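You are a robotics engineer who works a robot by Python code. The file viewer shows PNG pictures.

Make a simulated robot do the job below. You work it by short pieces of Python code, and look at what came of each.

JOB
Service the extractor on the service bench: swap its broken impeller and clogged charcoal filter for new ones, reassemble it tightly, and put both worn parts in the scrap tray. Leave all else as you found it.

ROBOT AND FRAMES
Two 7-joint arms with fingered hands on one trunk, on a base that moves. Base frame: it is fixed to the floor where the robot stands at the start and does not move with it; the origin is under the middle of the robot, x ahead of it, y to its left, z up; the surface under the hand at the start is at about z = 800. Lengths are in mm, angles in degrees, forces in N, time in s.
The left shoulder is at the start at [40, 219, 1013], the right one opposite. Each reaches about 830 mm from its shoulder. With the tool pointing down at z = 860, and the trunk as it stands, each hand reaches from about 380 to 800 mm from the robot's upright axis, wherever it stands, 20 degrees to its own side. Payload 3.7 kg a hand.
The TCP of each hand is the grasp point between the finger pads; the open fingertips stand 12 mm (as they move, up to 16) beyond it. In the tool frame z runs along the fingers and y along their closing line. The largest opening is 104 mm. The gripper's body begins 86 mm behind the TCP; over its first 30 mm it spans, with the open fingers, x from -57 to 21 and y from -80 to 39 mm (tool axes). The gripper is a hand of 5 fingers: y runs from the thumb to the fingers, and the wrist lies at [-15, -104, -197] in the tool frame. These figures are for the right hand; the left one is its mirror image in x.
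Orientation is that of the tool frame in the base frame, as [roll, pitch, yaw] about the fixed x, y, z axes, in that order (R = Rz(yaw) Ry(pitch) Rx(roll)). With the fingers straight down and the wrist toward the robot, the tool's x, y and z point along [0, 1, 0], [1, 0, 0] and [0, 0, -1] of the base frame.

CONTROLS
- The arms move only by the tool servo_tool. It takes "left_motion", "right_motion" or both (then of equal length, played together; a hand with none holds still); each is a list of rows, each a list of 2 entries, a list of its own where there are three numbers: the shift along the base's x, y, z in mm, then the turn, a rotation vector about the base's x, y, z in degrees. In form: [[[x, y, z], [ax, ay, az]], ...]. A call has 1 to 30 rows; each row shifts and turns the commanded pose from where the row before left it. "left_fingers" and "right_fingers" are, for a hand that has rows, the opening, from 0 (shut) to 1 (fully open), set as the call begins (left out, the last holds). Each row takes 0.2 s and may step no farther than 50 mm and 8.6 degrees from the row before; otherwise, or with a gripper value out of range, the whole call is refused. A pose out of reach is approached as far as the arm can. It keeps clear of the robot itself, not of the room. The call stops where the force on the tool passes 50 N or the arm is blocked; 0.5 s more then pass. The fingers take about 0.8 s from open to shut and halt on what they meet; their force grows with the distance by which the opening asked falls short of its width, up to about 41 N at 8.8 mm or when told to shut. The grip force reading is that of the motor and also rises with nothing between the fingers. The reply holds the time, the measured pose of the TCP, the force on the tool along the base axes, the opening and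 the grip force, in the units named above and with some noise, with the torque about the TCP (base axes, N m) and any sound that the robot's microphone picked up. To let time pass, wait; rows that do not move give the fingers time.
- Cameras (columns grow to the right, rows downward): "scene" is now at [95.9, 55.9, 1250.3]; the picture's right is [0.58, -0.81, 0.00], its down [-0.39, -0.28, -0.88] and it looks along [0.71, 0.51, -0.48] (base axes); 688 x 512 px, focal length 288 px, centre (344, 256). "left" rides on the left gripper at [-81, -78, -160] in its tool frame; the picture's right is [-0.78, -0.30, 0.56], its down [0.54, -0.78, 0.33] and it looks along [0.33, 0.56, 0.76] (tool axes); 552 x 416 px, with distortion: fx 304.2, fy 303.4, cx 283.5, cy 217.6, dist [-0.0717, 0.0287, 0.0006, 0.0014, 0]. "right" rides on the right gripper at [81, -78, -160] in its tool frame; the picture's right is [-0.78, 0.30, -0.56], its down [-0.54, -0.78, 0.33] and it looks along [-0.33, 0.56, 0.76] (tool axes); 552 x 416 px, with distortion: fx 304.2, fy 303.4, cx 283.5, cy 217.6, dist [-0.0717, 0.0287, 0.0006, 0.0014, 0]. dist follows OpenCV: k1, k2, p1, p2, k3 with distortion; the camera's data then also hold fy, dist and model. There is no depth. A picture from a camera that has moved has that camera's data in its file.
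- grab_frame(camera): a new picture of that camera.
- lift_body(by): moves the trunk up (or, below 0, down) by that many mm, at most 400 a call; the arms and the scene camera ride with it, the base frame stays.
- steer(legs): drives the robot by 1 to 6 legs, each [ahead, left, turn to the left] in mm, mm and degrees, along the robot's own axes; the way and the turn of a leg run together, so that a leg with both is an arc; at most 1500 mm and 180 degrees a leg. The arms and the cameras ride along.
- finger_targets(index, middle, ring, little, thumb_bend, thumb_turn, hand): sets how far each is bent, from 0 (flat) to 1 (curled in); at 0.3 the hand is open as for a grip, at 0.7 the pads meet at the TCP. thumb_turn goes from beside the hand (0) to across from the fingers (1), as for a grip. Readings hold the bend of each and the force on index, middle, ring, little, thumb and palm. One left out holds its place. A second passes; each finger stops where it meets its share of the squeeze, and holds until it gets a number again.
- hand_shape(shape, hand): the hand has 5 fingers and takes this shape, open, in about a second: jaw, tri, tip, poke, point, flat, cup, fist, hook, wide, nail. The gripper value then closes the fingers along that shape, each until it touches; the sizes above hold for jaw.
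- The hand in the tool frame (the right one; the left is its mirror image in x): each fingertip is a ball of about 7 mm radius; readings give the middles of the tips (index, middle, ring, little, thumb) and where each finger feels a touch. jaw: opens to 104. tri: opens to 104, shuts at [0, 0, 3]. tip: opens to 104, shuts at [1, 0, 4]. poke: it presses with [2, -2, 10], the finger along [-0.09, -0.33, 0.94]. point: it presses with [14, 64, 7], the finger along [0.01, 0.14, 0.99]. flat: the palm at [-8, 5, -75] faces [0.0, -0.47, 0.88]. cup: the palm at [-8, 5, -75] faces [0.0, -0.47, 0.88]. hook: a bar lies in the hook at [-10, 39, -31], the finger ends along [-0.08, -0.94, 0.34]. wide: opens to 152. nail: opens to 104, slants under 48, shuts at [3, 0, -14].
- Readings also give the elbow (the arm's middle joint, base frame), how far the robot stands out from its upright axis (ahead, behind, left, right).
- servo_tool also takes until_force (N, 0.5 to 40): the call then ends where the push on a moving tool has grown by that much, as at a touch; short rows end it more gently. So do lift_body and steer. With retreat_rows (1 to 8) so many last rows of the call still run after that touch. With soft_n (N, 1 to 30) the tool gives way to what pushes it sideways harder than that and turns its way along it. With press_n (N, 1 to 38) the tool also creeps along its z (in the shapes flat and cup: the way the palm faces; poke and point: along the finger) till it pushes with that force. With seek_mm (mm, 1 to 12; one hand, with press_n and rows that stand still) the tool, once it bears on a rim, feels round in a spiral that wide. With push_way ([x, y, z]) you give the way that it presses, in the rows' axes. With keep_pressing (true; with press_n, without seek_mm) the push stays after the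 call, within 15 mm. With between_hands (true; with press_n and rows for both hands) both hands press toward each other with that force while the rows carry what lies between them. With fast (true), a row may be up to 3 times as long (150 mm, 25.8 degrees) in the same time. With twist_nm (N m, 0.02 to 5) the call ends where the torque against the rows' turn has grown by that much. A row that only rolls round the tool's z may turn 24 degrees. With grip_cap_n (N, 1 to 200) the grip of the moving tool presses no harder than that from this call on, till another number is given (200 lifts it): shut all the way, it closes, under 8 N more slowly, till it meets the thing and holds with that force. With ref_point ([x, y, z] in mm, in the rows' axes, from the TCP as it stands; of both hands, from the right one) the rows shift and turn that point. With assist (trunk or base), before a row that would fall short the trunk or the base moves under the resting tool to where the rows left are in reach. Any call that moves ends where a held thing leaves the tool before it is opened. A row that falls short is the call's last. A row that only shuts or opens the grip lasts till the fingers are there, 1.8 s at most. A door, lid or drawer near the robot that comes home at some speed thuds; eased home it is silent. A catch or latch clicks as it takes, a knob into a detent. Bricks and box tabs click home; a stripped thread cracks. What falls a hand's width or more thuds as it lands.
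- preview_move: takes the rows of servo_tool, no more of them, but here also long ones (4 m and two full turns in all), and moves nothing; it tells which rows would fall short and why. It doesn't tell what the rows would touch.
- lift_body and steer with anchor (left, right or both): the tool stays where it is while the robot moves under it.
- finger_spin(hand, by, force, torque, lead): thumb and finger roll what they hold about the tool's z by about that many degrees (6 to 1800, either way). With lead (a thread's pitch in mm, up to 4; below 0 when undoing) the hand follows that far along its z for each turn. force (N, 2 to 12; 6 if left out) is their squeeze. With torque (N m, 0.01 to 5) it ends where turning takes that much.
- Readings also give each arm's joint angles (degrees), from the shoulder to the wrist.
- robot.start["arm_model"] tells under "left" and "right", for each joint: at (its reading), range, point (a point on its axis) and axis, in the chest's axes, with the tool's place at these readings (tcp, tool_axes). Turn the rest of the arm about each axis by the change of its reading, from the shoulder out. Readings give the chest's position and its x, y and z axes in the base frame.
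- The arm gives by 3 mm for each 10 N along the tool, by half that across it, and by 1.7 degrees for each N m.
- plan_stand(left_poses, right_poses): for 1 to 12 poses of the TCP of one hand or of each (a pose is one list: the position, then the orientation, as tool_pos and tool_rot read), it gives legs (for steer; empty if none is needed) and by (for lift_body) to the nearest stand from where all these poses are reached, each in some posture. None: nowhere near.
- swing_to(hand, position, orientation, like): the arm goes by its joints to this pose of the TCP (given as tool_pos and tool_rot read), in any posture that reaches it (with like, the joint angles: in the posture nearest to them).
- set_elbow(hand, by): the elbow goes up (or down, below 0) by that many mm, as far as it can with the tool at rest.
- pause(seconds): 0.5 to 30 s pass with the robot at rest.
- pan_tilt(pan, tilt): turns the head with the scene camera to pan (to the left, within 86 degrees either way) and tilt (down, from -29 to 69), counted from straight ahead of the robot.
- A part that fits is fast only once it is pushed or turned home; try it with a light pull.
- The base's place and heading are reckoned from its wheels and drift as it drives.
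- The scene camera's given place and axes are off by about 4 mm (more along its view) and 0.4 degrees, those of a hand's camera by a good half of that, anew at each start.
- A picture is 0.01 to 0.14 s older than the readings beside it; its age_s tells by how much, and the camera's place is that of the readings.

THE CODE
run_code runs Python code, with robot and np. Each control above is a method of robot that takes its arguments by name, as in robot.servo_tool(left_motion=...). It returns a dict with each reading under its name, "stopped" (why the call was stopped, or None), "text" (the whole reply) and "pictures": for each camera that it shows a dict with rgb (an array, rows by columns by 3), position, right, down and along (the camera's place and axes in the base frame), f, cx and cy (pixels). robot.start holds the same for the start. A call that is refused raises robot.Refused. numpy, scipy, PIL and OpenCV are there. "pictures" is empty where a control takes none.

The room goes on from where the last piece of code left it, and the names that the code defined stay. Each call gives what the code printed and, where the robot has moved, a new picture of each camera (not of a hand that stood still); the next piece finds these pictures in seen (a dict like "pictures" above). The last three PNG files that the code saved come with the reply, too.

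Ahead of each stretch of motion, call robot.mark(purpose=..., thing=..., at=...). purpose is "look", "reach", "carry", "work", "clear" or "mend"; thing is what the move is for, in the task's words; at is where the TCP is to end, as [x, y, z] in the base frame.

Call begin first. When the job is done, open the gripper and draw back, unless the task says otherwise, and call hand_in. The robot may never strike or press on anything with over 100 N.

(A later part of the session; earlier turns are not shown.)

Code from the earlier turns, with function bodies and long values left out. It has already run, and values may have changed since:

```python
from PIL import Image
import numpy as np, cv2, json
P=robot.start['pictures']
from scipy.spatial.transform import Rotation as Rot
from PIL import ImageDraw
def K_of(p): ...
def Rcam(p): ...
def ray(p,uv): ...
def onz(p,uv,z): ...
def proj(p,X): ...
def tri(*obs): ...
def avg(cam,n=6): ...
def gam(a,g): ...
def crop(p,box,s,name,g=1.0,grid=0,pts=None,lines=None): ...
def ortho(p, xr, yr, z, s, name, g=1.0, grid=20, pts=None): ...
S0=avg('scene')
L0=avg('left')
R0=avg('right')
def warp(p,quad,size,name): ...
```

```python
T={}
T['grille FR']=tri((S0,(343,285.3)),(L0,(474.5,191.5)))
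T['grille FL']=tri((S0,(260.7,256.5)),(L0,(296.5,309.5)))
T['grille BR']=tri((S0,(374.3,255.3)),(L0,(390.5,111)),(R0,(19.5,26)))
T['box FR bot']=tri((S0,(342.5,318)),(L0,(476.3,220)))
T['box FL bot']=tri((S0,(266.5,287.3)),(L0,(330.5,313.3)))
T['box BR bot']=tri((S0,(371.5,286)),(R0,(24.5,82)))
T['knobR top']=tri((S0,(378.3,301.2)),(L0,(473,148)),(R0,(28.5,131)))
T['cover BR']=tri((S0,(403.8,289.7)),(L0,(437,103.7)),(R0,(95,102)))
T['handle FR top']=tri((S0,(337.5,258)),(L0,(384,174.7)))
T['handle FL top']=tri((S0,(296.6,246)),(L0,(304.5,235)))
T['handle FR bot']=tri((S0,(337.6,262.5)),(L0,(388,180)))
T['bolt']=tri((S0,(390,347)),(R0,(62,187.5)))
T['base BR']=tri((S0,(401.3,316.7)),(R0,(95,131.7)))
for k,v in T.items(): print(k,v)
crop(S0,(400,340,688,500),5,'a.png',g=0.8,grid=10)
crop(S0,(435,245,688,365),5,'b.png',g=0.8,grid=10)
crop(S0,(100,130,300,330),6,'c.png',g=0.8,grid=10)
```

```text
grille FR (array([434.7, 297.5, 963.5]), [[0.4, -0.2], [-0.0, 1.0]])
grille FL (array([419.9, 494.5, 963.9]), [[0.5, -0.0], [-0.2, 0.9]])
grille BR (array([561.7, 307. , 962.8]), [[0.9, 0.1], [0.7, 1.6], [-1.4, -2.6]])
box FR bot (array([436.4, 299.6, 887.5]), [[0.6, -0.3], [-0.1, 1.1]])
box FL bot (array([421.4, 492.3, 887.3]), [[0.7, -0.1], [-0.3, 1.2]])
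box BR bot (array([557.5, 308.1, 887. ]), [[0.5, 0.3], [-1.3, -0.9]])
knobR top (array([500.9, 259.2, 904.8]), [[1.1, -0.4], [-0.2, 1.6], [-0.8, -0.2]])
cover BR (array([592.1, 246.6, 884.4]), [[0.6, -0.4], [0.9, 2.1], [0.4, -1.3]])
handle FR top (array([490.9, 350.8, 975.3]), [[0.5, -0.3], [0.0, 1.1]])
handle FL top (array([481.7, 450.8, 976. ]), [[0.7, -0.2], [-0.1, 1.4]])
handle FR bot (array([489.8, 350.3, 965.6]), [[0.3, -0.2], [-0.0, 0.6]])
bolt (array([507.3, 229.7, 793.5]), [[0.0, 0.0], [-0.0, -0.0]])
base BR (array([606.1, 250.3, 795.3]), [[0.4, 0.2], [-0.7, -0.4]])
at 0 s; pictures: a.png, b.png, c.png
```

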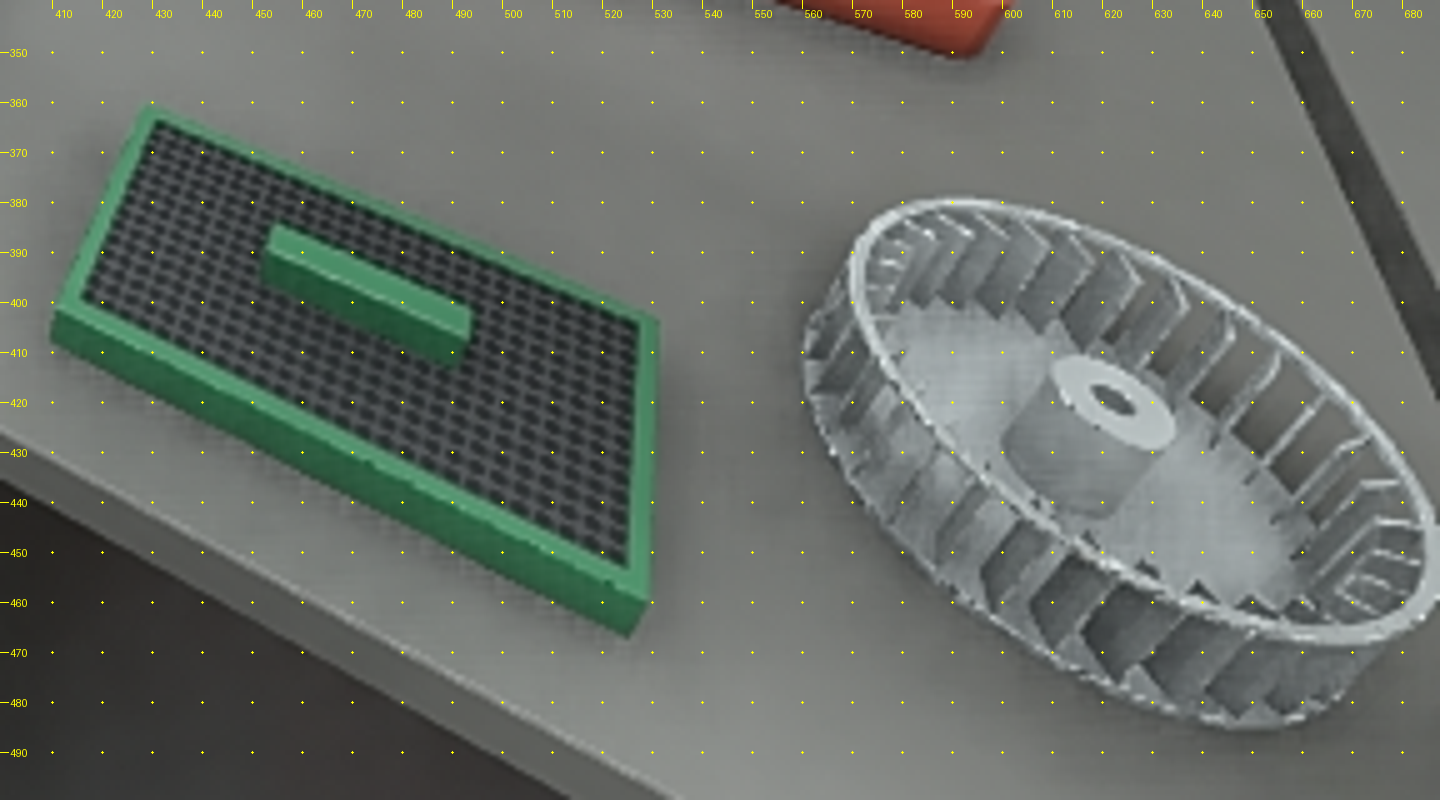

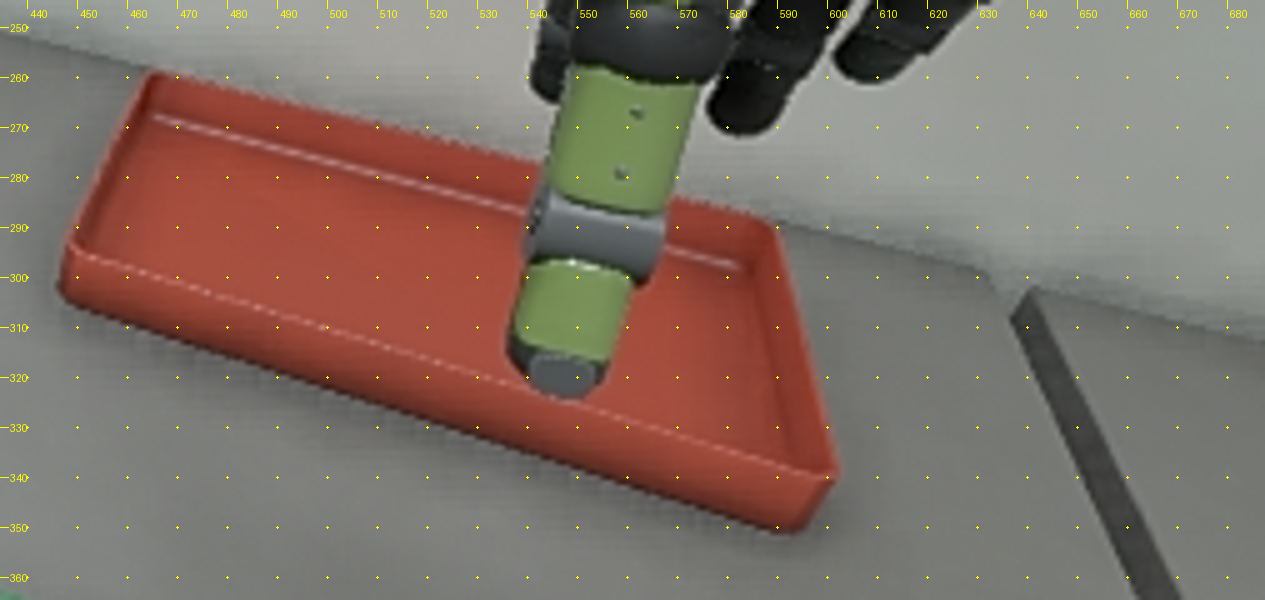

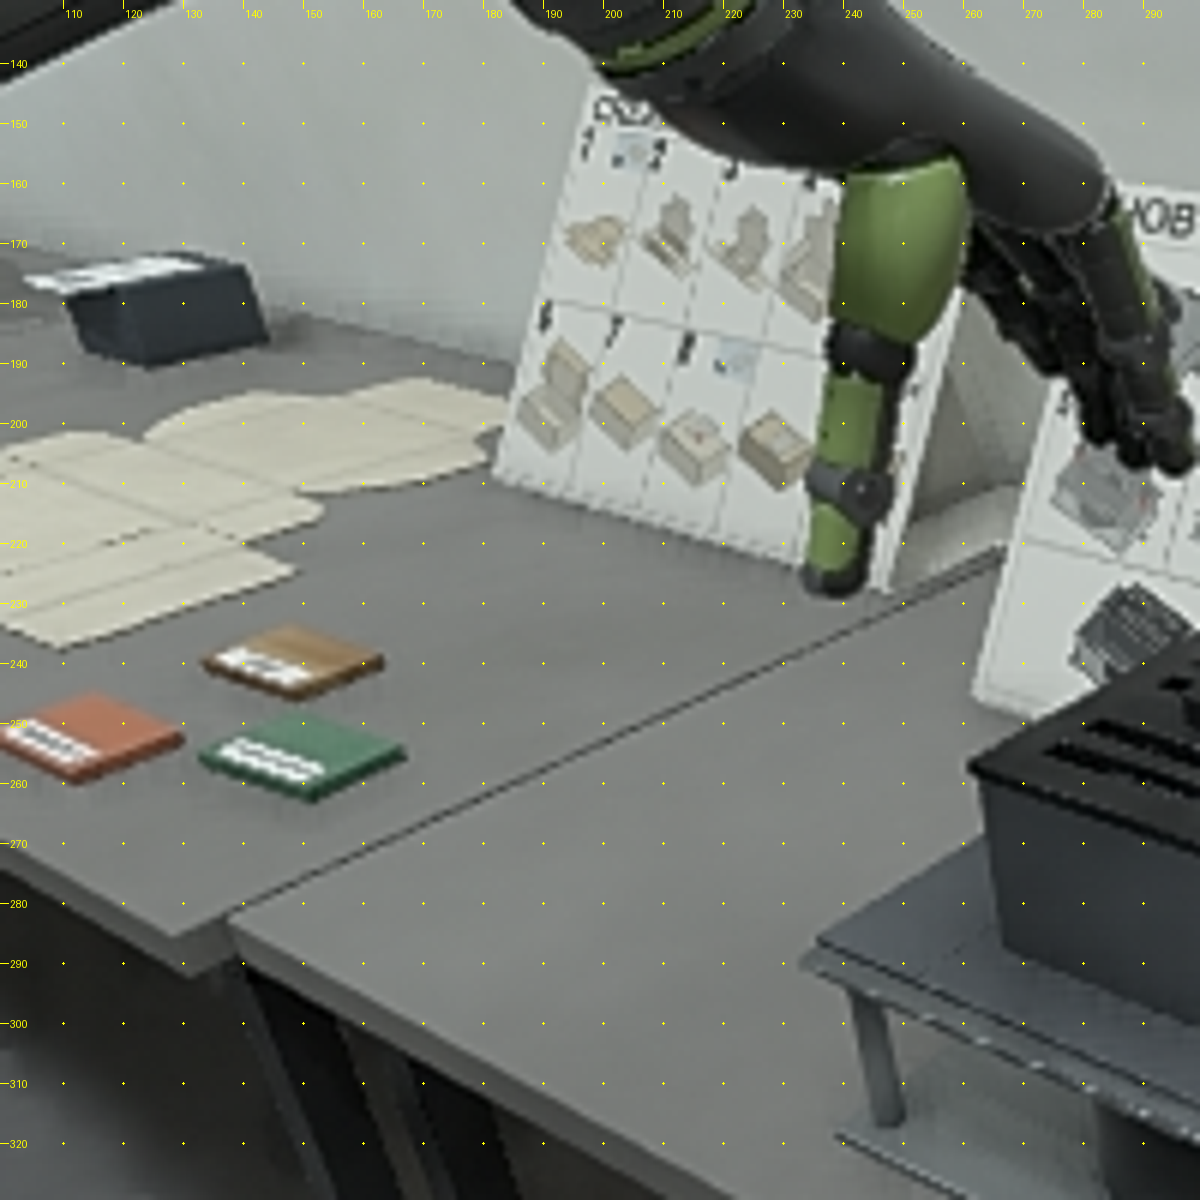

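```python
T={}
T['filt BL']=tri((S0,(429,360)),(R0,(118.7,218)))
T['filt BR']=tri((S0,(531.5,403)),(R0,(225.3,269.3)))
T['filt FR']=tri((S0,(529,459.5)),(R0,(202.5,331)))
T['filt FL']=tri((S0,(410.3,401)),(R0,(78.5,283)))
T['fh BL']=tri((S0,(454.5,384)),(R0,(143.5,260.3)))
T['fh FR']=tri((S0,(493.3,408)),(R0,(182.3,287.5)))
T['hub']=tri((S0,(622,419.7)),(R0,(291.7,282.5)))
T['tray BL']=tri((S0,(465,259)),(R0,(219,47)))
T['tray BR']=tri((S0,(588.5,288.5)),(R0,(327,128)))
T['tray FL']=tri((S0,(448,293)),(R0,(177.5,106)))
T['sheet BR']=tri((L0,(349,152)),(R0,(51,44)))
for k,v in T.items(): print(k,v)
for z in (790,795,800):
    print(z,[onz(S0,u,z).round() .tolist() for u in [(138,282),(266,222),(261.5,246),(637,308),(400,426),(534,499),(464,258),(640,302),(397.5,243.5)]])
print(onz(R0,(51,44),792),onz(R0,(0,293),792),onz(R0,(308,397),792))
ortho(S0,(200,1100),(-350,1200),792,0.9,'a.png',grid=50)
ortho(R0,(300,1000),(-350,450),792,1.6,'b.png',grid=50)
```

```text
filt BL (array([502.6, 147. , 813.9]), [[-0.2, -0.1], [0.4, 0.1]])
filt BR (array([516.9, -21.3, 811.2]), [[-0.9, -0.1], [0.8, 0.2]])
filt FR (array([422. , -29.5, 806.6]), [[-0.8, -0.1], [0.7, 0.1]])
filt FL (array([408.5, 141.2, 807.1]), [[0.4, 0.2], [-0.5, -0.1]])
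fh BL (array([464.2,  90.4, 829.5]), [[-0.4, -0.1], [0.5, 0.1]])
fh FR (array([457.1,  28.5, 828. ]), [[-0.6, -0.1], [0.6, 0.1]])
hub (array([ 548.2, -131.5,  828. ]), [[-1.4, 0.0], [0.9, 0.1]])
tray BL (array([895. , 192.4, 839.1]), [[-0.2, -0.0], [0.3, 0.2]])
tray BR (array([943.8, -99.6, 825.3]), [[-1.3, 0.3], [1.1, 0.1]])
tray FL (array([711.3, 180. , 831.8]), [[0.3, 0.1], [-0.4, -0.2]])
sheet BR (array([688.8, 377.5, 797.6]), [[-0.9, -1.2], [-0.8, 1.6]])
790 [[313.0, 928.0, 790.0], [829.0, 980.0, 790.0], [668.0, 820.0, 790.0], [984.0, -212.0, 790.0], [370.0, 141.0, 790.0], [385.0, -45.0, 790.0], [996.0, 213.0, 790.0], [1021.0, -222.0, 790.0], [966.0, 438.0, 790.0]]
795 [[310.0, 918.0, 795.0], [821.0, 970.0, 795.0], [662.0, 812.0, 795.0], [975.0, -209.0, 795.0], [367.0, 140.0, 795.0], [382.0, -44.0, 795.0], [986.0, 211.0, 795.0], [1011.0, -219.0, 795.0], [957.0, 434.0, 795.0]]
800 [[308.0, 909.0, 800.0], [813.0, 960.0, 800.0], [656.0, 803.0, 800.0], [965.0, -206.0, 800.0], [365.0, 139.0, 800.0], [379.0, -42.0, 800.0], [976.0, 209.0, 800.0], [1001.0, -216.0, 800.0], [947.0, 429.0, 800.0]]
[696.57020465 382.10551693 792.        ] [366.36285297 202.10536875 792.        ] [ 399.95338463 -246.324624    792.        ]
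at 0 s; pictures: a.png, b.png
```

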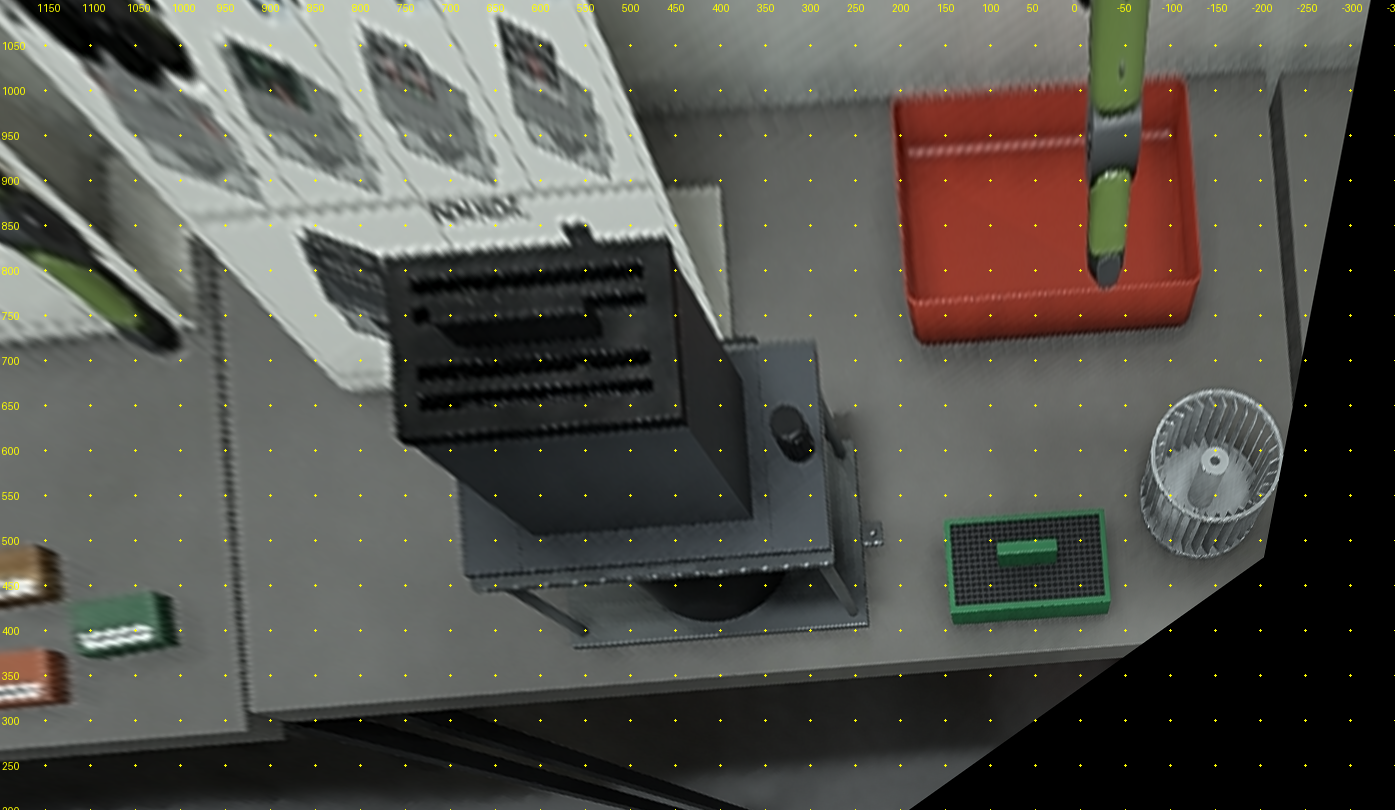

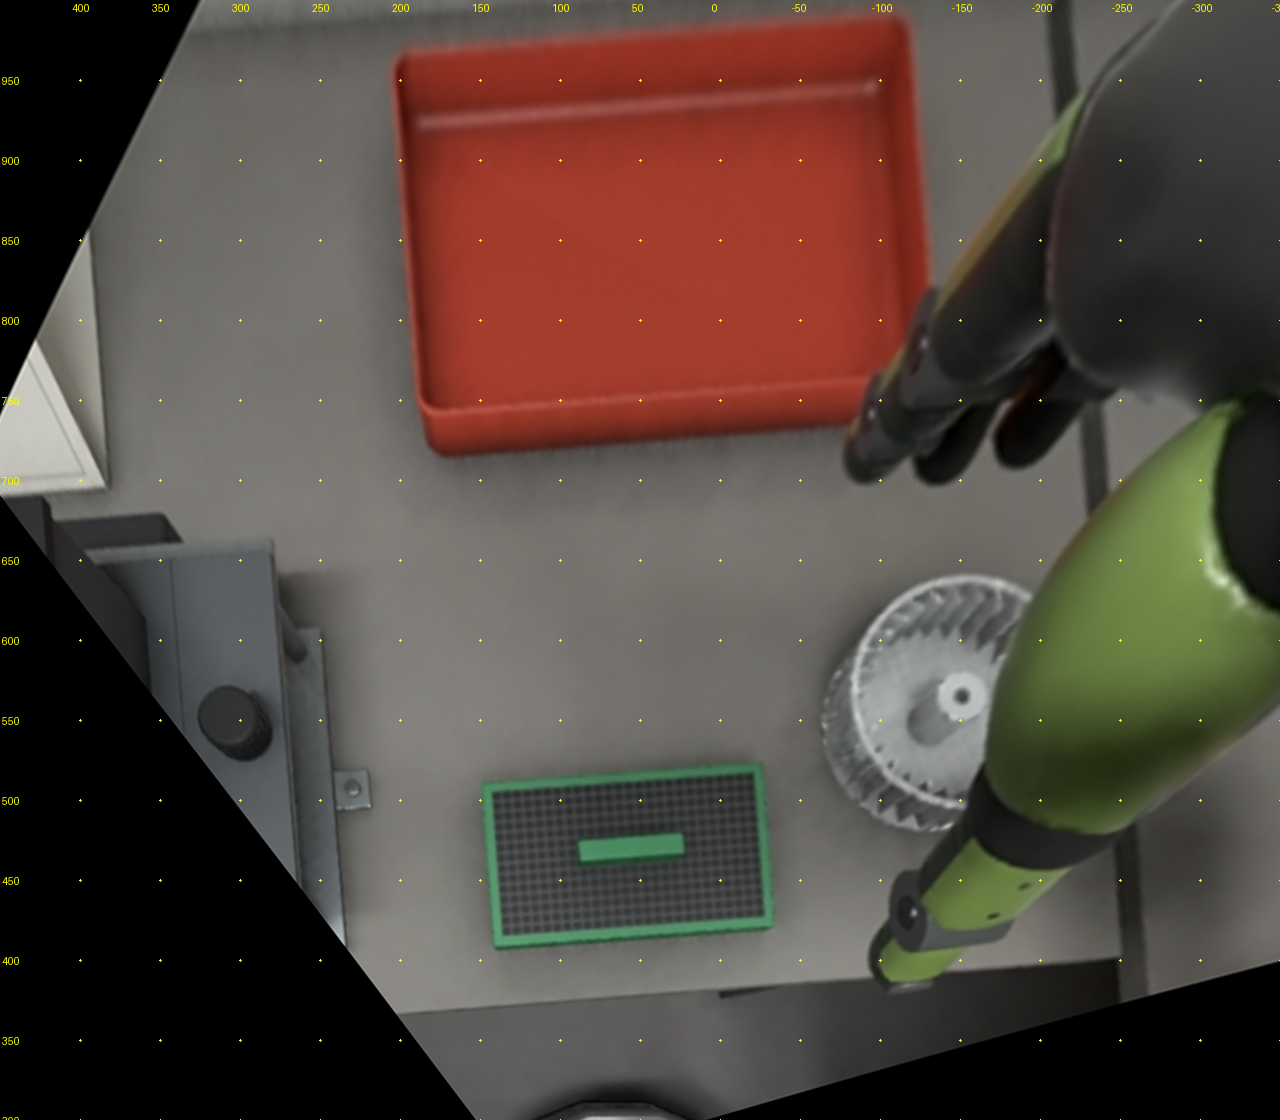

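```python
from scipy.optimize import least_squares
AM=robot.start['arm_model']
def rodr(a,t):
    a=np.array(a,float);a/=np.linalg.norm(a);K=np.array([[0,-a[2],a[1]],[a[2],0,-a[0]],[-a[1],a[0],0]])
    return np.eye(3)+np.sin(t)*K+(1-np.cos(t))*K@K
def fk(h,q,allp=False):
    m=AM[h];R=np.eye(3);t=np.zeros(3);pts=[]
    for i in range(7):
        p=np.array(m['point'][i]);pts.append(R@p+t)
        Ri=rodr(m['axis'][i],np.radians(q[i]-m['at'][i]))
        t=t+R@(p-Ri@p);R=R@Ri
    P=R@np.array(m['tcp'])+t; Rt=R@np.array(m['tool_axes']).T
    return (P,Rt,pts) if allp else (P,Rt)
def Rdown(yaw=0,tilt=0,side=0):
    # yaw: direction of tool y (thumb->fingers) from base x ; tilt>0: fingers point forward
    R0=np.array([[0,1,0],[1,0,0],[0,0,-1.]]).T
    return Rot.from_euler('z',yaw,degrees=True).as_matrix()@Rot.from_euler('x',side,degrees=True).as_matrix()@Rot.from_euler('y',-tilt,degrees=True).as_matrix()@R0
def ik(h,P,R,q0=None,marg=4):
    m=AM[h];lo=np.array(m['range'])[:,0]+marg;hi=np.array(m['range'])[:,1]-marg
    best=None
    for q in ([q0] if q0 is not None else [[20,60,0,80,90,-60,20],[60,30,-40,80,90,-80,50]]):
        q=np.clip(q,lo+.1,hi-.1)
        def f(x):
            p,r=fk(h,x);return np.r_[p-P,Rot.from_matrix(r@R.T).as_rotvec()*300,0.003*(x-q)]
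        s=least_squares(f,q,bounds=(lo,hi),max_nfev=60)
        e=np.linalg.norm(s.fun[:6])
        if best is None or e<best[0]:best=(e,s.x)
        if e<1:break
    return best
TH=4.3; C0=np.array([491.5,400.5])
def B2W(u,v,z,C=None,th=None):
    C=C0 if C is None else C; t=np.radians(TH if th is None else th)
    return np.array([C[0]+u*np.cos(t)-v*np.sin(t),C[1]+u*np.sin(t)+v*np.cos(t),z])
def W2B(P,C=None,th=None):
    C=C0 if C is None else C; t=np.radians(TH if th is None else th); d=np.array(P[:2])-C
    return np.array([d[0]*np.cos(t)+d[1]*np.sin(t),-d[0]*np.sin(t)+d[1]*np.cos(t),P[2]])
for n,p in dict(trayFL=(718,180,0),trayBR=(945,-100,0),hub=(548,-131,0),filt=(461,59.5,0),me=(0,0,0)).items(): print(n,W2B(p).round())
tg=[('right',(0,0,975),0),('right',(0,0,1050),0),('right',(0,0,850),0),('right',(0,-140,900),0),('right',(315,-290,830),80),('right',(315,-290,830),-80),('right',(300,-420,830),0),('right',(16,-534,825),0),('right',(-56,-338,825),0),('right',(120,-330,812),0),
    ('left',(0,0,950),0),('left',(0,0,1050),0),('left',(0,-45,950),0),('left',(0,140,900),0),('left',(-40,355,860),0),('left',(130,280,820),0),('left',(130,480,820),0)]
import time
for (bu,bv,lift) in [(-460,-100,100),(-420,-100,100),(-420,-100,200),(-400,-100,150),(-380,-100,150)]:
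    out=[]
    for h,P,yw in tg:
        e,q=ik(h,np.array(P)-[bu,bv,1011+lift],Rdown(yw)); out.append(int(round(e)))
    print(bu,bv,lift,out)
```

```text
trayFL [ 209. -237.    0.]
trayBR [ 415. -533.    0.]
hub [  16. -534.    0.]
filt [ -56. -338.    0.]
me [-520. -363.    0.]
-460 -100 100 [0, 0, 0, 0, 104, 88, 18, 0, 0, 0, 0, 0, 0, 0, 0, 0, 0]
-420 -100 100 [0, 0, 0, 0, 72, 56, 0, 0, 7, 0, 0, 0, 0, 0, 0, 0, 0]
-420 -100 200 [0, 0, 0, 0, 89, 73, 4, 0, 0, 0, 0, 0, 0, 0, 0, 0, 0]
-400 -100 150 [0, 0, 0, 0, 63, 47, 0, 0, 1, 0, 0, 0, 0, 0, 0, 0, 0]
-380 -100 150 [0, 0, 0, 0, 47, 32, 0, 0, 16, 0, 0, 0, 0, 0, 0, 0, 0]
at 0 s; pictures: none, as the robot has not moved
```

```python
def test(bu,bv,hd,lift,tg):
    out=[];Rz=Rot.from_euler('z',-hd,degrees=True).as_matrix()
    for h,P,yw in tg:
        e,q=ik(h,Rz@(np.array(P)-[bu,bv,1011+lift]),Rz@Rdown(yw)); out.append(int(round(e)))
    return out
tg=[('right',(0,0,975),0),('right',(0,0,1050),0),('right',(0,0,850),0),('right',(0,-140,900),0),('right',(0,-140,900),60),('right',(310,-305,830),70),('right',(310,-305,830),-70),('right',(310,-320,830),45),('right',(285,-460,830),0),('right',(16,-534,825),0),('right',(-56,-338,825),0),('right',(120,-330,812),0),
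    ('left',(0,0,950),0),('left',(0,0,1050),0),('left',(0,-45,950),0),('left',(0,140,900),0),('left',(0,140,900),-60),('left',(-40,355,860),0),('left',(130,280,820),0),('left',(130,420,820),0)]
for a in [(-420,-100,15,100),(-400,-100,15,100),(-400,-60,15,100),(-400,-60,20,100),(-380,-60,15,100),(-380,-20,20,100),(-400,-100,25,100),(-400,-60,15,50)]:
    print(a,test(*a,tg))
ortho(S0,(440,640),(-230,-30),836,5,'a.png',grid=20)
ortho(R0,(440,640),(-230,-30),836,5,'b.png',grid=20)
```

```text
(-420, -100, 15, 100) [0, 0, 0, 0, 0, 13, 0, 0, 0, 0, 48, 0, 0, 0, 0, 0, 0, 0, 0, 0]
(-400, -100, 15, 100) [0, 0, 0, 0, 0, 0, 0, 0, 0, 0, 63, 0, 0, 0, 0, 0, 0, 0, 0, 0]
(-400, -60, 15, 100) [0, 0, 0, 16, 0, 4, 0, 0, 0, 0, 49, 0, 0, 0, 0, 0, 0, 0, 0, 0]
(-400, -60, 20, 100) [0, 0, 0, 32, 0, 0, 0, 0, 0, 0, 55, 0, 0, 0, 0, 0, 0, 0, 0, 0]
(-380, -60, 15, 100) [0, 0, 0, 30, 0, 0, 0, 0, 0, 0, 61, 0, 0, 0, 0, 0, 0, 0, 0, 0]
(-380, -20, 20, 100) [0, 0, 0, 61, 14, 0, 0, 0, 0, 0, 43, 0, 0, 0, 0, 0, 0, 0, 0, 0]
(-400, -100, 25, 100) [0, 0, 0, 30, 9, 0, 0, 0, 0, 0, 79, 0, 0, 0, 0, 0, 0, 0, 0, 0]
(-400, -60, 15, 50) [0, 0, 0, 13, 0, 0, 0, 0, 0, 0, 61, 0, 0, 0, 0, 0, 0, 0, 0, 0]
at 0 s; pictures: a.png, b.png
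```

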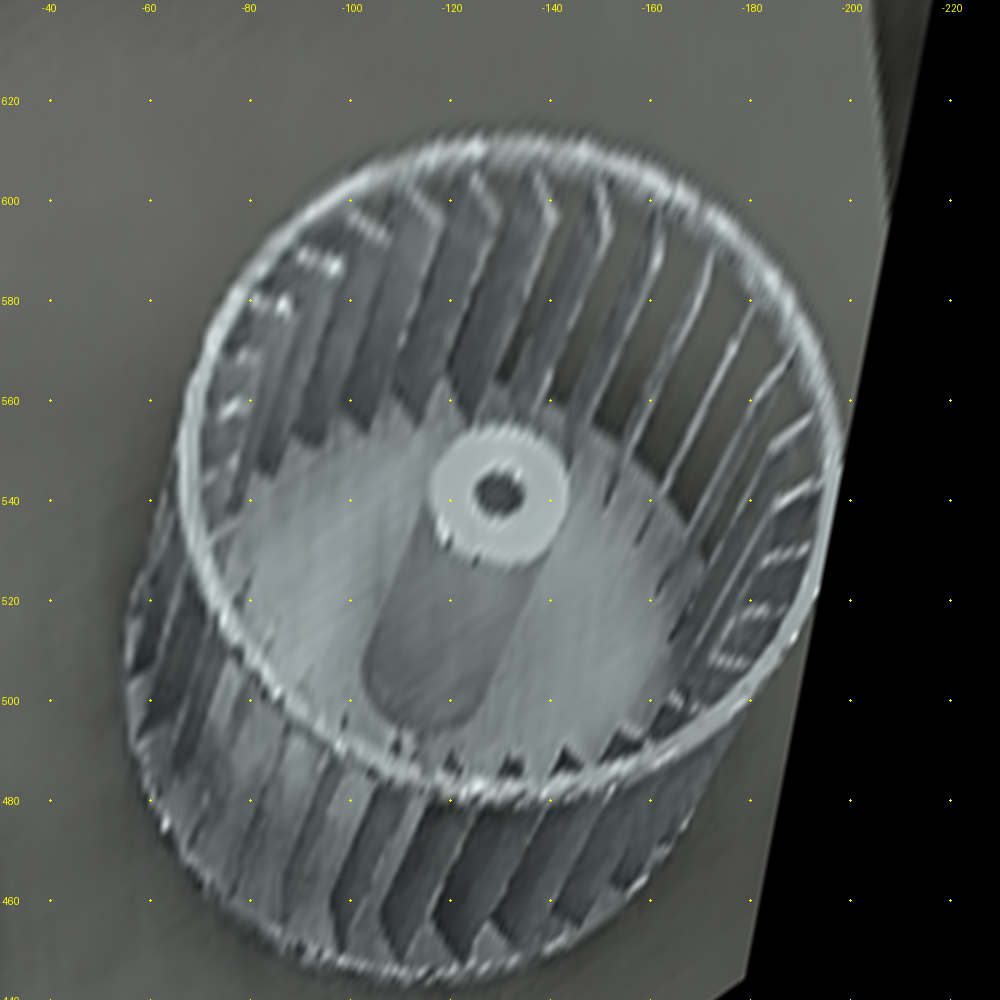

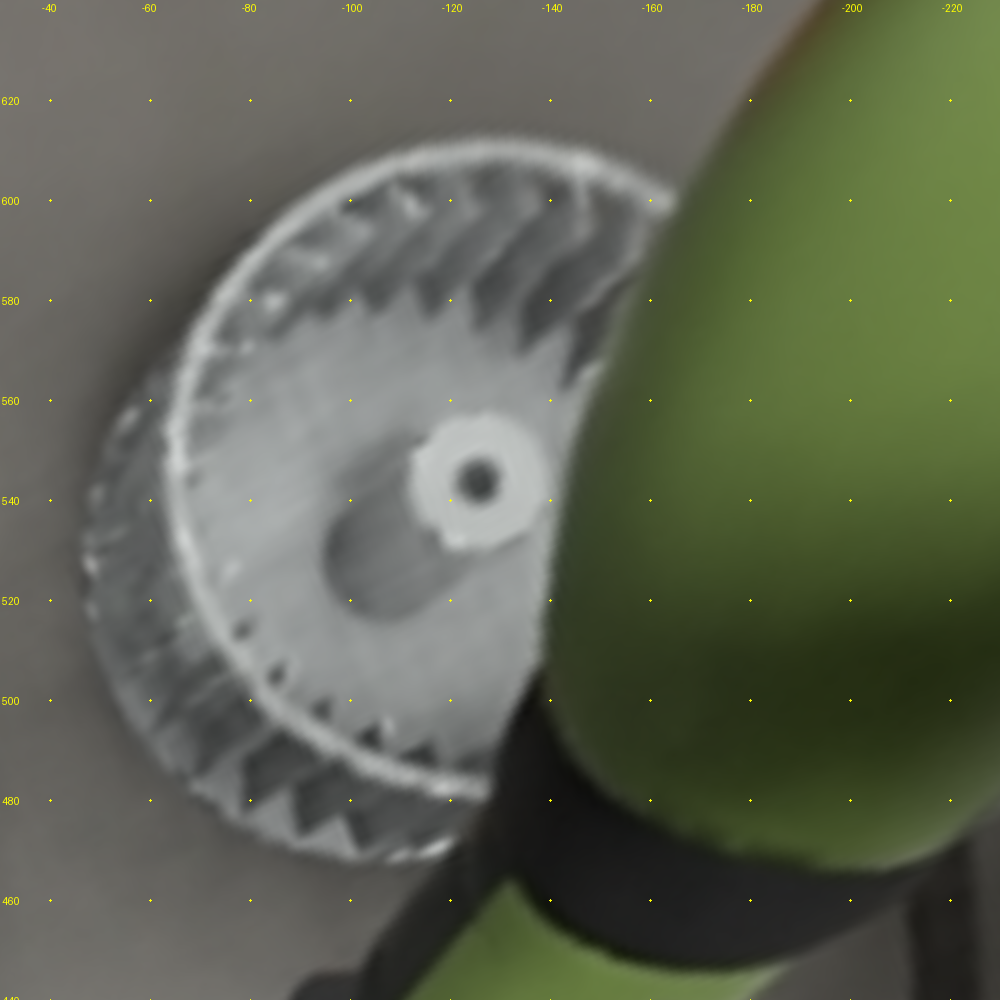

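```python
def Rg(yaw=0,side=0,tilt=0):
    # side: lean about the closing line (tool y); >0 moves the wrist toward tool +x
    return Rdown(yaw,tilt)@Rot.from_euler('y',-side,degrees=True).as_matrix()
print(Rg(0,15)@[0,0,-197])
def test(bu,bv,hd,lift,tg):
    out=[];Rz=Rot.from_euler('z',-hd,degrees=True).as_matrix()
    for h,P,o in tg:
        e,q=ik(h,Rz@(np.array(P)-[bu,bv,1011+lift]),Rz@Rg(*o)); out.append(int(round(e)))
    return out
tg=[('right',(0,0,975),(0,)),('right',(0,0,1050),(0,)),('right',(0,0,850),(0,)),('right',(0,-140,900),(0,)),('right',(0,0,910),(0,15)),('right',(305,-305,830),(80,0)),('right',(305,-305,830),(80,15)),('right',(305,-305,830),(-80,-15)),('right',(285,-460,830),(0,)),('right',(-56,-338,825),(0,)),('right',(-56,-338,950),(0,)),('left',(-56,-338,825),(0,)),
    ('left',(0,0,1050),(0,)),('left',(0,140,900),(0,)),('left',(-40,355,860),(0,)),('left',(130,420,820),(0,))]
for a in [(-440,-100,10),(-420,-100,5),(-420,-60,8),(-440,-140,10),(-400,-60,0),(-400,-20,5)]:
    for lift in (40,200):
        print(a,lift,test(*a,lift,tg))
for p,us in ((S0,[(463.5,258.3),(589.5,287.5),(603,340),(447,293)]),(R0,[(219,45.5),(328.5,127.5),(176,107)])):
    for z in (825,830,835): print(z,[W2B(onz(p,u,z))[:2].round().tolist() for u in us])
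```

```text
[  0.          50.98735189 190.28738778]
(-440, -100, 10) 40 [0, 0, 0, 0, 0, 49, 8, 0, 0, 32, 15, 65, 0, 0, 0, 0]
(-440, -100, 10) 200 [0, 0, 0, 0, 0, 69, 30, 11, 0, 0, 27, 57, 0, 0, 0, 0]
(-420, -100, 5) 40 [0, 0, 0, 0, 0, 47, 6, 0, 0, 34, 17, 47, 0, 0, 0, 0]
(-420, -100, 5) 200 [0, 0, 0, 0, 0, 68, 29, 11, 0, 0, 29, 38, 0, 0, 0, 0]
(-420, -60, 8) 40 [0, 0, 0, 0, 0, 44, 3, 0, 0, 33, 16, 91, 0, 0, 0, 0]
(-420, -60, 8) 200 [0, 0, 0, 0, 0, 65, 26, 0, 0, 0, 27, 80, 0, 0, 0, 0]
(-440, -140, 10) 40 [0, 0, 0, 0, 0, 45, 4, 0, 0, 36, 19, 33, 0, 0, 0, 0]
(-440, -140, 10) 200 [0, 0, 0, 0, 0, 66, 27, 17, 0, 0, 31, 25, 0, 0, 0, 4]
(-400, -60, 0) 40 [0, 0, 0, 0, 0, 51, 10, 0, 0, 27, 11, 61, 0, 0, 0, 0]
(-400, -60, 0) 200 [0, 0, 0, 0, 0, 71, 33, 6, 0, 0, 22, 52, 0, 0, 0, 0]
(-400, -20, 5) 40 [0, 0, 0, 0, 0, 44, 3, 0, 0, 25, 9, 113, 0, 0, 0, 0]
(-400, -20, 5) 200 [0, 0, 0, 0, 0, 64, 26, 0, 0, 0, 19, 101, 0, 0, 0, 0]
825 [[417.0, -231.0], [425.0, -538.0], [212.0, -539.0], [211.0, -232.0]]
830 [[407.0, -232.0], [415.0, -536.0], [205.0, -537.0], [204.0, -233.0]]
835 [[397.0, -233.0], [405.0, -533.0], [197.0, -534.0], [196.0, -234.0]]
825 [[410.0, -234.0], [417.0, -533.0], [205.0, -235.0]]
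830 [[403.0, -235.0], [410.0, -530.0], [201.0, -236.0]]
835 [[396.0, -235.0], [403.0, -527.0], [196.0, -236.0]]
at 0 s; pictures: none, as the robot has not moved
```

```python
tg=[('right',(0,0,975),(0,)),('right',(0,0,1030),(0,)),('right',(0,0,850),(0,)),('right',(0,-140,900),(0,)),('right',(0,-140,960),(0,)),('right',(303,-310,830),(-75,0)),('right',(303,-310,830),(-75,-8)),('right',(303,-310,830),(75,15)),('right',(280,-460,830),(0,)),('right',(280,-460,900),(0,)),('right',(-56,-338,825),(0,)),('right',(-56,-338,870),(0,)),('right',(16,-534,825),(0,)),
    ('left',(0,0,1050),(0,)),('left',(0,140,900),(0,)),('left',(0,140,960),(0,)),('left',(-40,355,860),(0,)),('left',(-40,355,980),(0,)),('left',(130,420,820),(0,))]
for a in [(-400,0,0),(-400,0,5),(-385,20,0),(-410,20,8),(-420,0,10),(-400,50,5)]:
    for lift in (40,120):
        print(a,lift,test(*a,lift,tg))
```

```text
(-400, 0, 0) 40 [0, 0, 0, 0, 0, 9, 0, 14, 0, 0, 5, 6, 0, 0, 0, 0, 0, 0, 0]
(-400, 0, 0) 120 [0, 0, 0, 0, 0, 16, 0, 21, 0, 0, 0, 0, 0, 0, 0, 0, 0, 0, 0]
(-400, 0, 5) 40 [0, 0, 0, 0, 0, 0, 0, 0, 0, 0, 16, 16, 0, 0, 0, 0, 0, 0, 0]
(-400, 0, 5) 120 [0, 0, 0, 0, 1, 1, 0, 7, 0, 0, 0, 10, 0, 0, 0, 0, 0, 0, 0]
(-385, 20, 0) 40 [0, 0, 0, 0, 0, 0, 0, 7, 0, 0, 5, 6, 0, 0, 0, 0, 5, 0, 0]
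(-385, 20, 0) 120 [0, 0, 0, 0, 0, 4, 0, 14, 0, 0, 0, 0, 0, 0, 0, 0, 0, 2, 0]
(-410, 20, 8) 40 [0, 0, 0, 3, 0, 0, 0, 5, 0, 0, 4, 5, 0, 0, 0, 0, 0, 0, 0]
(-410, 20, 8) 120 [0, 0, 0, 5, 6, 0, 0, 12, 0, 0, 0, 0, 0, 0, 0, 0, 0, 0, 0]
(-420, 0, 10) 40 [0, 0, 0, 0, 0, 0, 0, 2, 0, 0, 12, 13, 0, 0, 0, 0, 0, 0, 0]
(-420, 0, 10) 120 [0, 0, 0, 0, 1, 2, 0, 10, 0, 0, 0, 6, 0, 0, 0, 0, 0, 0, 0]
(-400, 50, 5) 40 [0, 0, 0, 4, 0, 0, 0, 14, 0, 0, 0, 0, 0, 0, 0, 0, 0, 0, 0]
(-400, 50, 5) 120 [0, 0, 0, 6, 7, 2, 0, 21, 0, 0, 0, 0, 0, 0, 0, 0, 0, 0, 0]
at 0 s; pictures: none, as the robot has not moved
```

```python
ST={}
def keep(r):
    ST.update({k:v for k,v in r.items() if k not in('pictures','text')}); return r
def show(r,h=None,extra=()):
    keep(r)
    print('t',r.get('t'),'stopped:',r.get('stopped'))
    for hh in ([h] if h else ['left','right']):
        print(' ',hh,'pos',r[hh+'_tool_pos'],'rot',r[hh+'_tool_rot'],'F',r[hh+'_contact_force'],'M',r[hh+'_moment'],'open',r[hh+'_opening'],'grip',r[hh+'_finger_force'],'ff',r[hh+'_finger forces'])
    known=set(robot.start.keys())
    for k in r:
        if k not in known or k in extra: print('  ',k,':',r[k])
    for l in r['text'].split('\n'):
        if l.split(':')[0] not in r: print('   >',l)
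robot.mark(purpose='reach',thing='extractor',at=[510,440,1195])
r=robot.lift_body(by=110); show(r)
r=robot.steer(legs=[[110,363,6.4]]); show(r)
r=robot.pan_tilt(pan=-2,tilt=52); print(r['text']); keep(r)
```

```text
t 1.9 stopped: None
  left pos [404.4, 430.6, 1188.2] rot [180.0, 0.2, 89.9] F [0.2, -0.8, -0.6] M [0.01, 0.0, 0.02] open 103.5 grip 0.0 ff [0.0, 0.0, 0.0, 0.1, 0.0, 0.0]
  right pos [425.2, 28.7, 1193.0] rot [-180.0, 0.1, 90.0] F [0.0, 0.3, 0.4] M [0.02, -0.01, 0.01] open 103.8 grip 0.1 ff [0.0, 0.1, 0.1, 0.0, 0.1, 0.1]
t 5.2 stopped: None
  left pos [443.9, 844.0, 1188.0] rot [-180.0, 0.1, 96.2] F [0.8, 0.0, 0.1] M [0.01, -0.02, -0.01] open 103.5 grip 0.1 ff [0.1, 0.0, 0.0, 0.0, 0.0, 0.1]
  right pos [508.6, 445.9, 1195.0] rot [-180.0, 0.1, 96.1] F [0.4, 0.0, 0.4] M [0.02, -0.01, -0.01] open 103.8 grip 0.1 ff [0.0, 0.1, 0.0, 0.1, 0.0, 0.0]
t: 6.6
left_tool_pos: [444.1, 843.8, 1188.2]
left_tool_rot: [-180.0, 0.1, 96.2]
left_contact_force: [0.2, 0.1, 0.2]
left_moment: [0.02, 0.01, 0.01]
left_opening: 103.5
left_finger_force: 0.0
left_shape: jaw
left_bend: [0.3, 0.3, 0.3, 0.3, 0.3, 0.97]
left_finger forces: [0.0, 0.0, 0.0, 0.1, 0.0, 0.1]
left_fingertips: [[-6.0, 58.7, 3.5], [10.5, 58.7, 4.4], [28.0, 60.5, 0.8], [43.4, 57.7, -18.3], [-0.1, -59.1, 2.5]]
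left_joint angles: [7.7, 114.4, 21.3, 97.7, 110.1, -77.7, 16.1]
left_elbow: [75.1, 878.2, 1263.2]
right_tool_pos: [508.8, 445.7, 1194.9]
right_tool_rot: [-180.0, 0.1, 96.1]
right_contact_force: [0.0, 1.2, 0.7]
right_moment: [-0.02, 0.03, -0.03]
right_opening: 103.8
right_finger_force: 0.1
right_shape: jaw
right_bend: [0.3, 0.3, 0.3, 0.3, 0.3, 0.97]
right_finger forces: [0.0, 0.0, 0.1, 0.1, 0.0, 0.0]
right_fingertips: [[5.1, 57.3, 2.8], [-11.0, 58.7, 3.7], [-28.1, 59.3, 0.2], [-43.0, 57.2, -19.1], [-0.4, -58.8, 1.7]]
right_joint angles: [111.9, 7.9, -62.3, 92.4, 74.6, -115.2, 77.3]
right_elbow: [442.0, 165.8, 1251.0]
trunk travel left (down, up): [-360.0, 111.0]
robot x, y, heading: [89.0, 371.7, 6.0]
stands out: [502.0, 368.0, 579.0, 309.0]
chest position: [90.0, 373.6, 1123.0]
chest axes: [[0.9942, 0.1077, -0.0011], [-0.1077, 0.9942, -0.002], [0.0009, 0.0022, 1.0]]
head pan, tilt: [-2.0, 51.9]
at 7 s; pictures: scene, right, left
```

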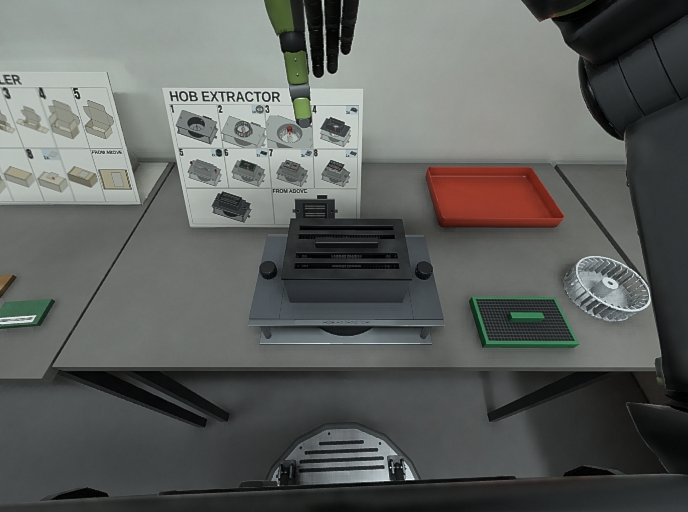

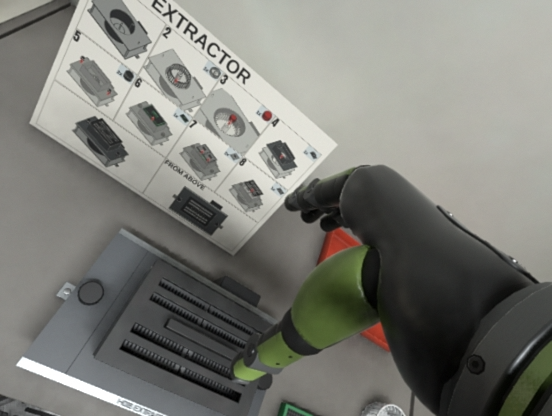

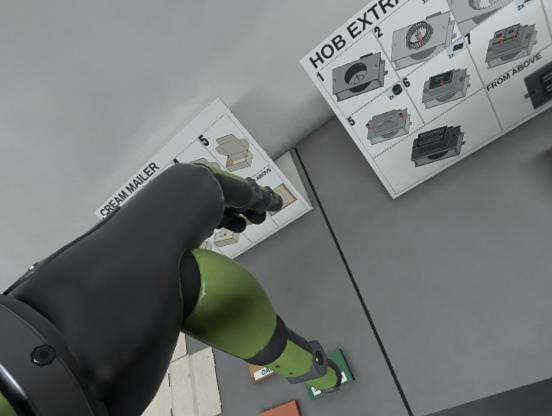

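```python
S1=avg('scene');L1=avg('left');R1=avg('right')
print(S1['position'],S1['along'])
crop(S1,(235,205,460,355),6,'a.png',g=0.7,grid=10)
crop(R1,(10,220,290,416),5,'b.png',g=0.7,grid=10)
warp(R1,[[88,-50],[337,143],[234,255],[29,122]],(1400,1150),'c.png')
```

```text
[ 185.8  382.3 1326.1] [ 0.6142  0.0431 -0.788 ]
at 7 s; pictures: a.png, b.png, c.png
```

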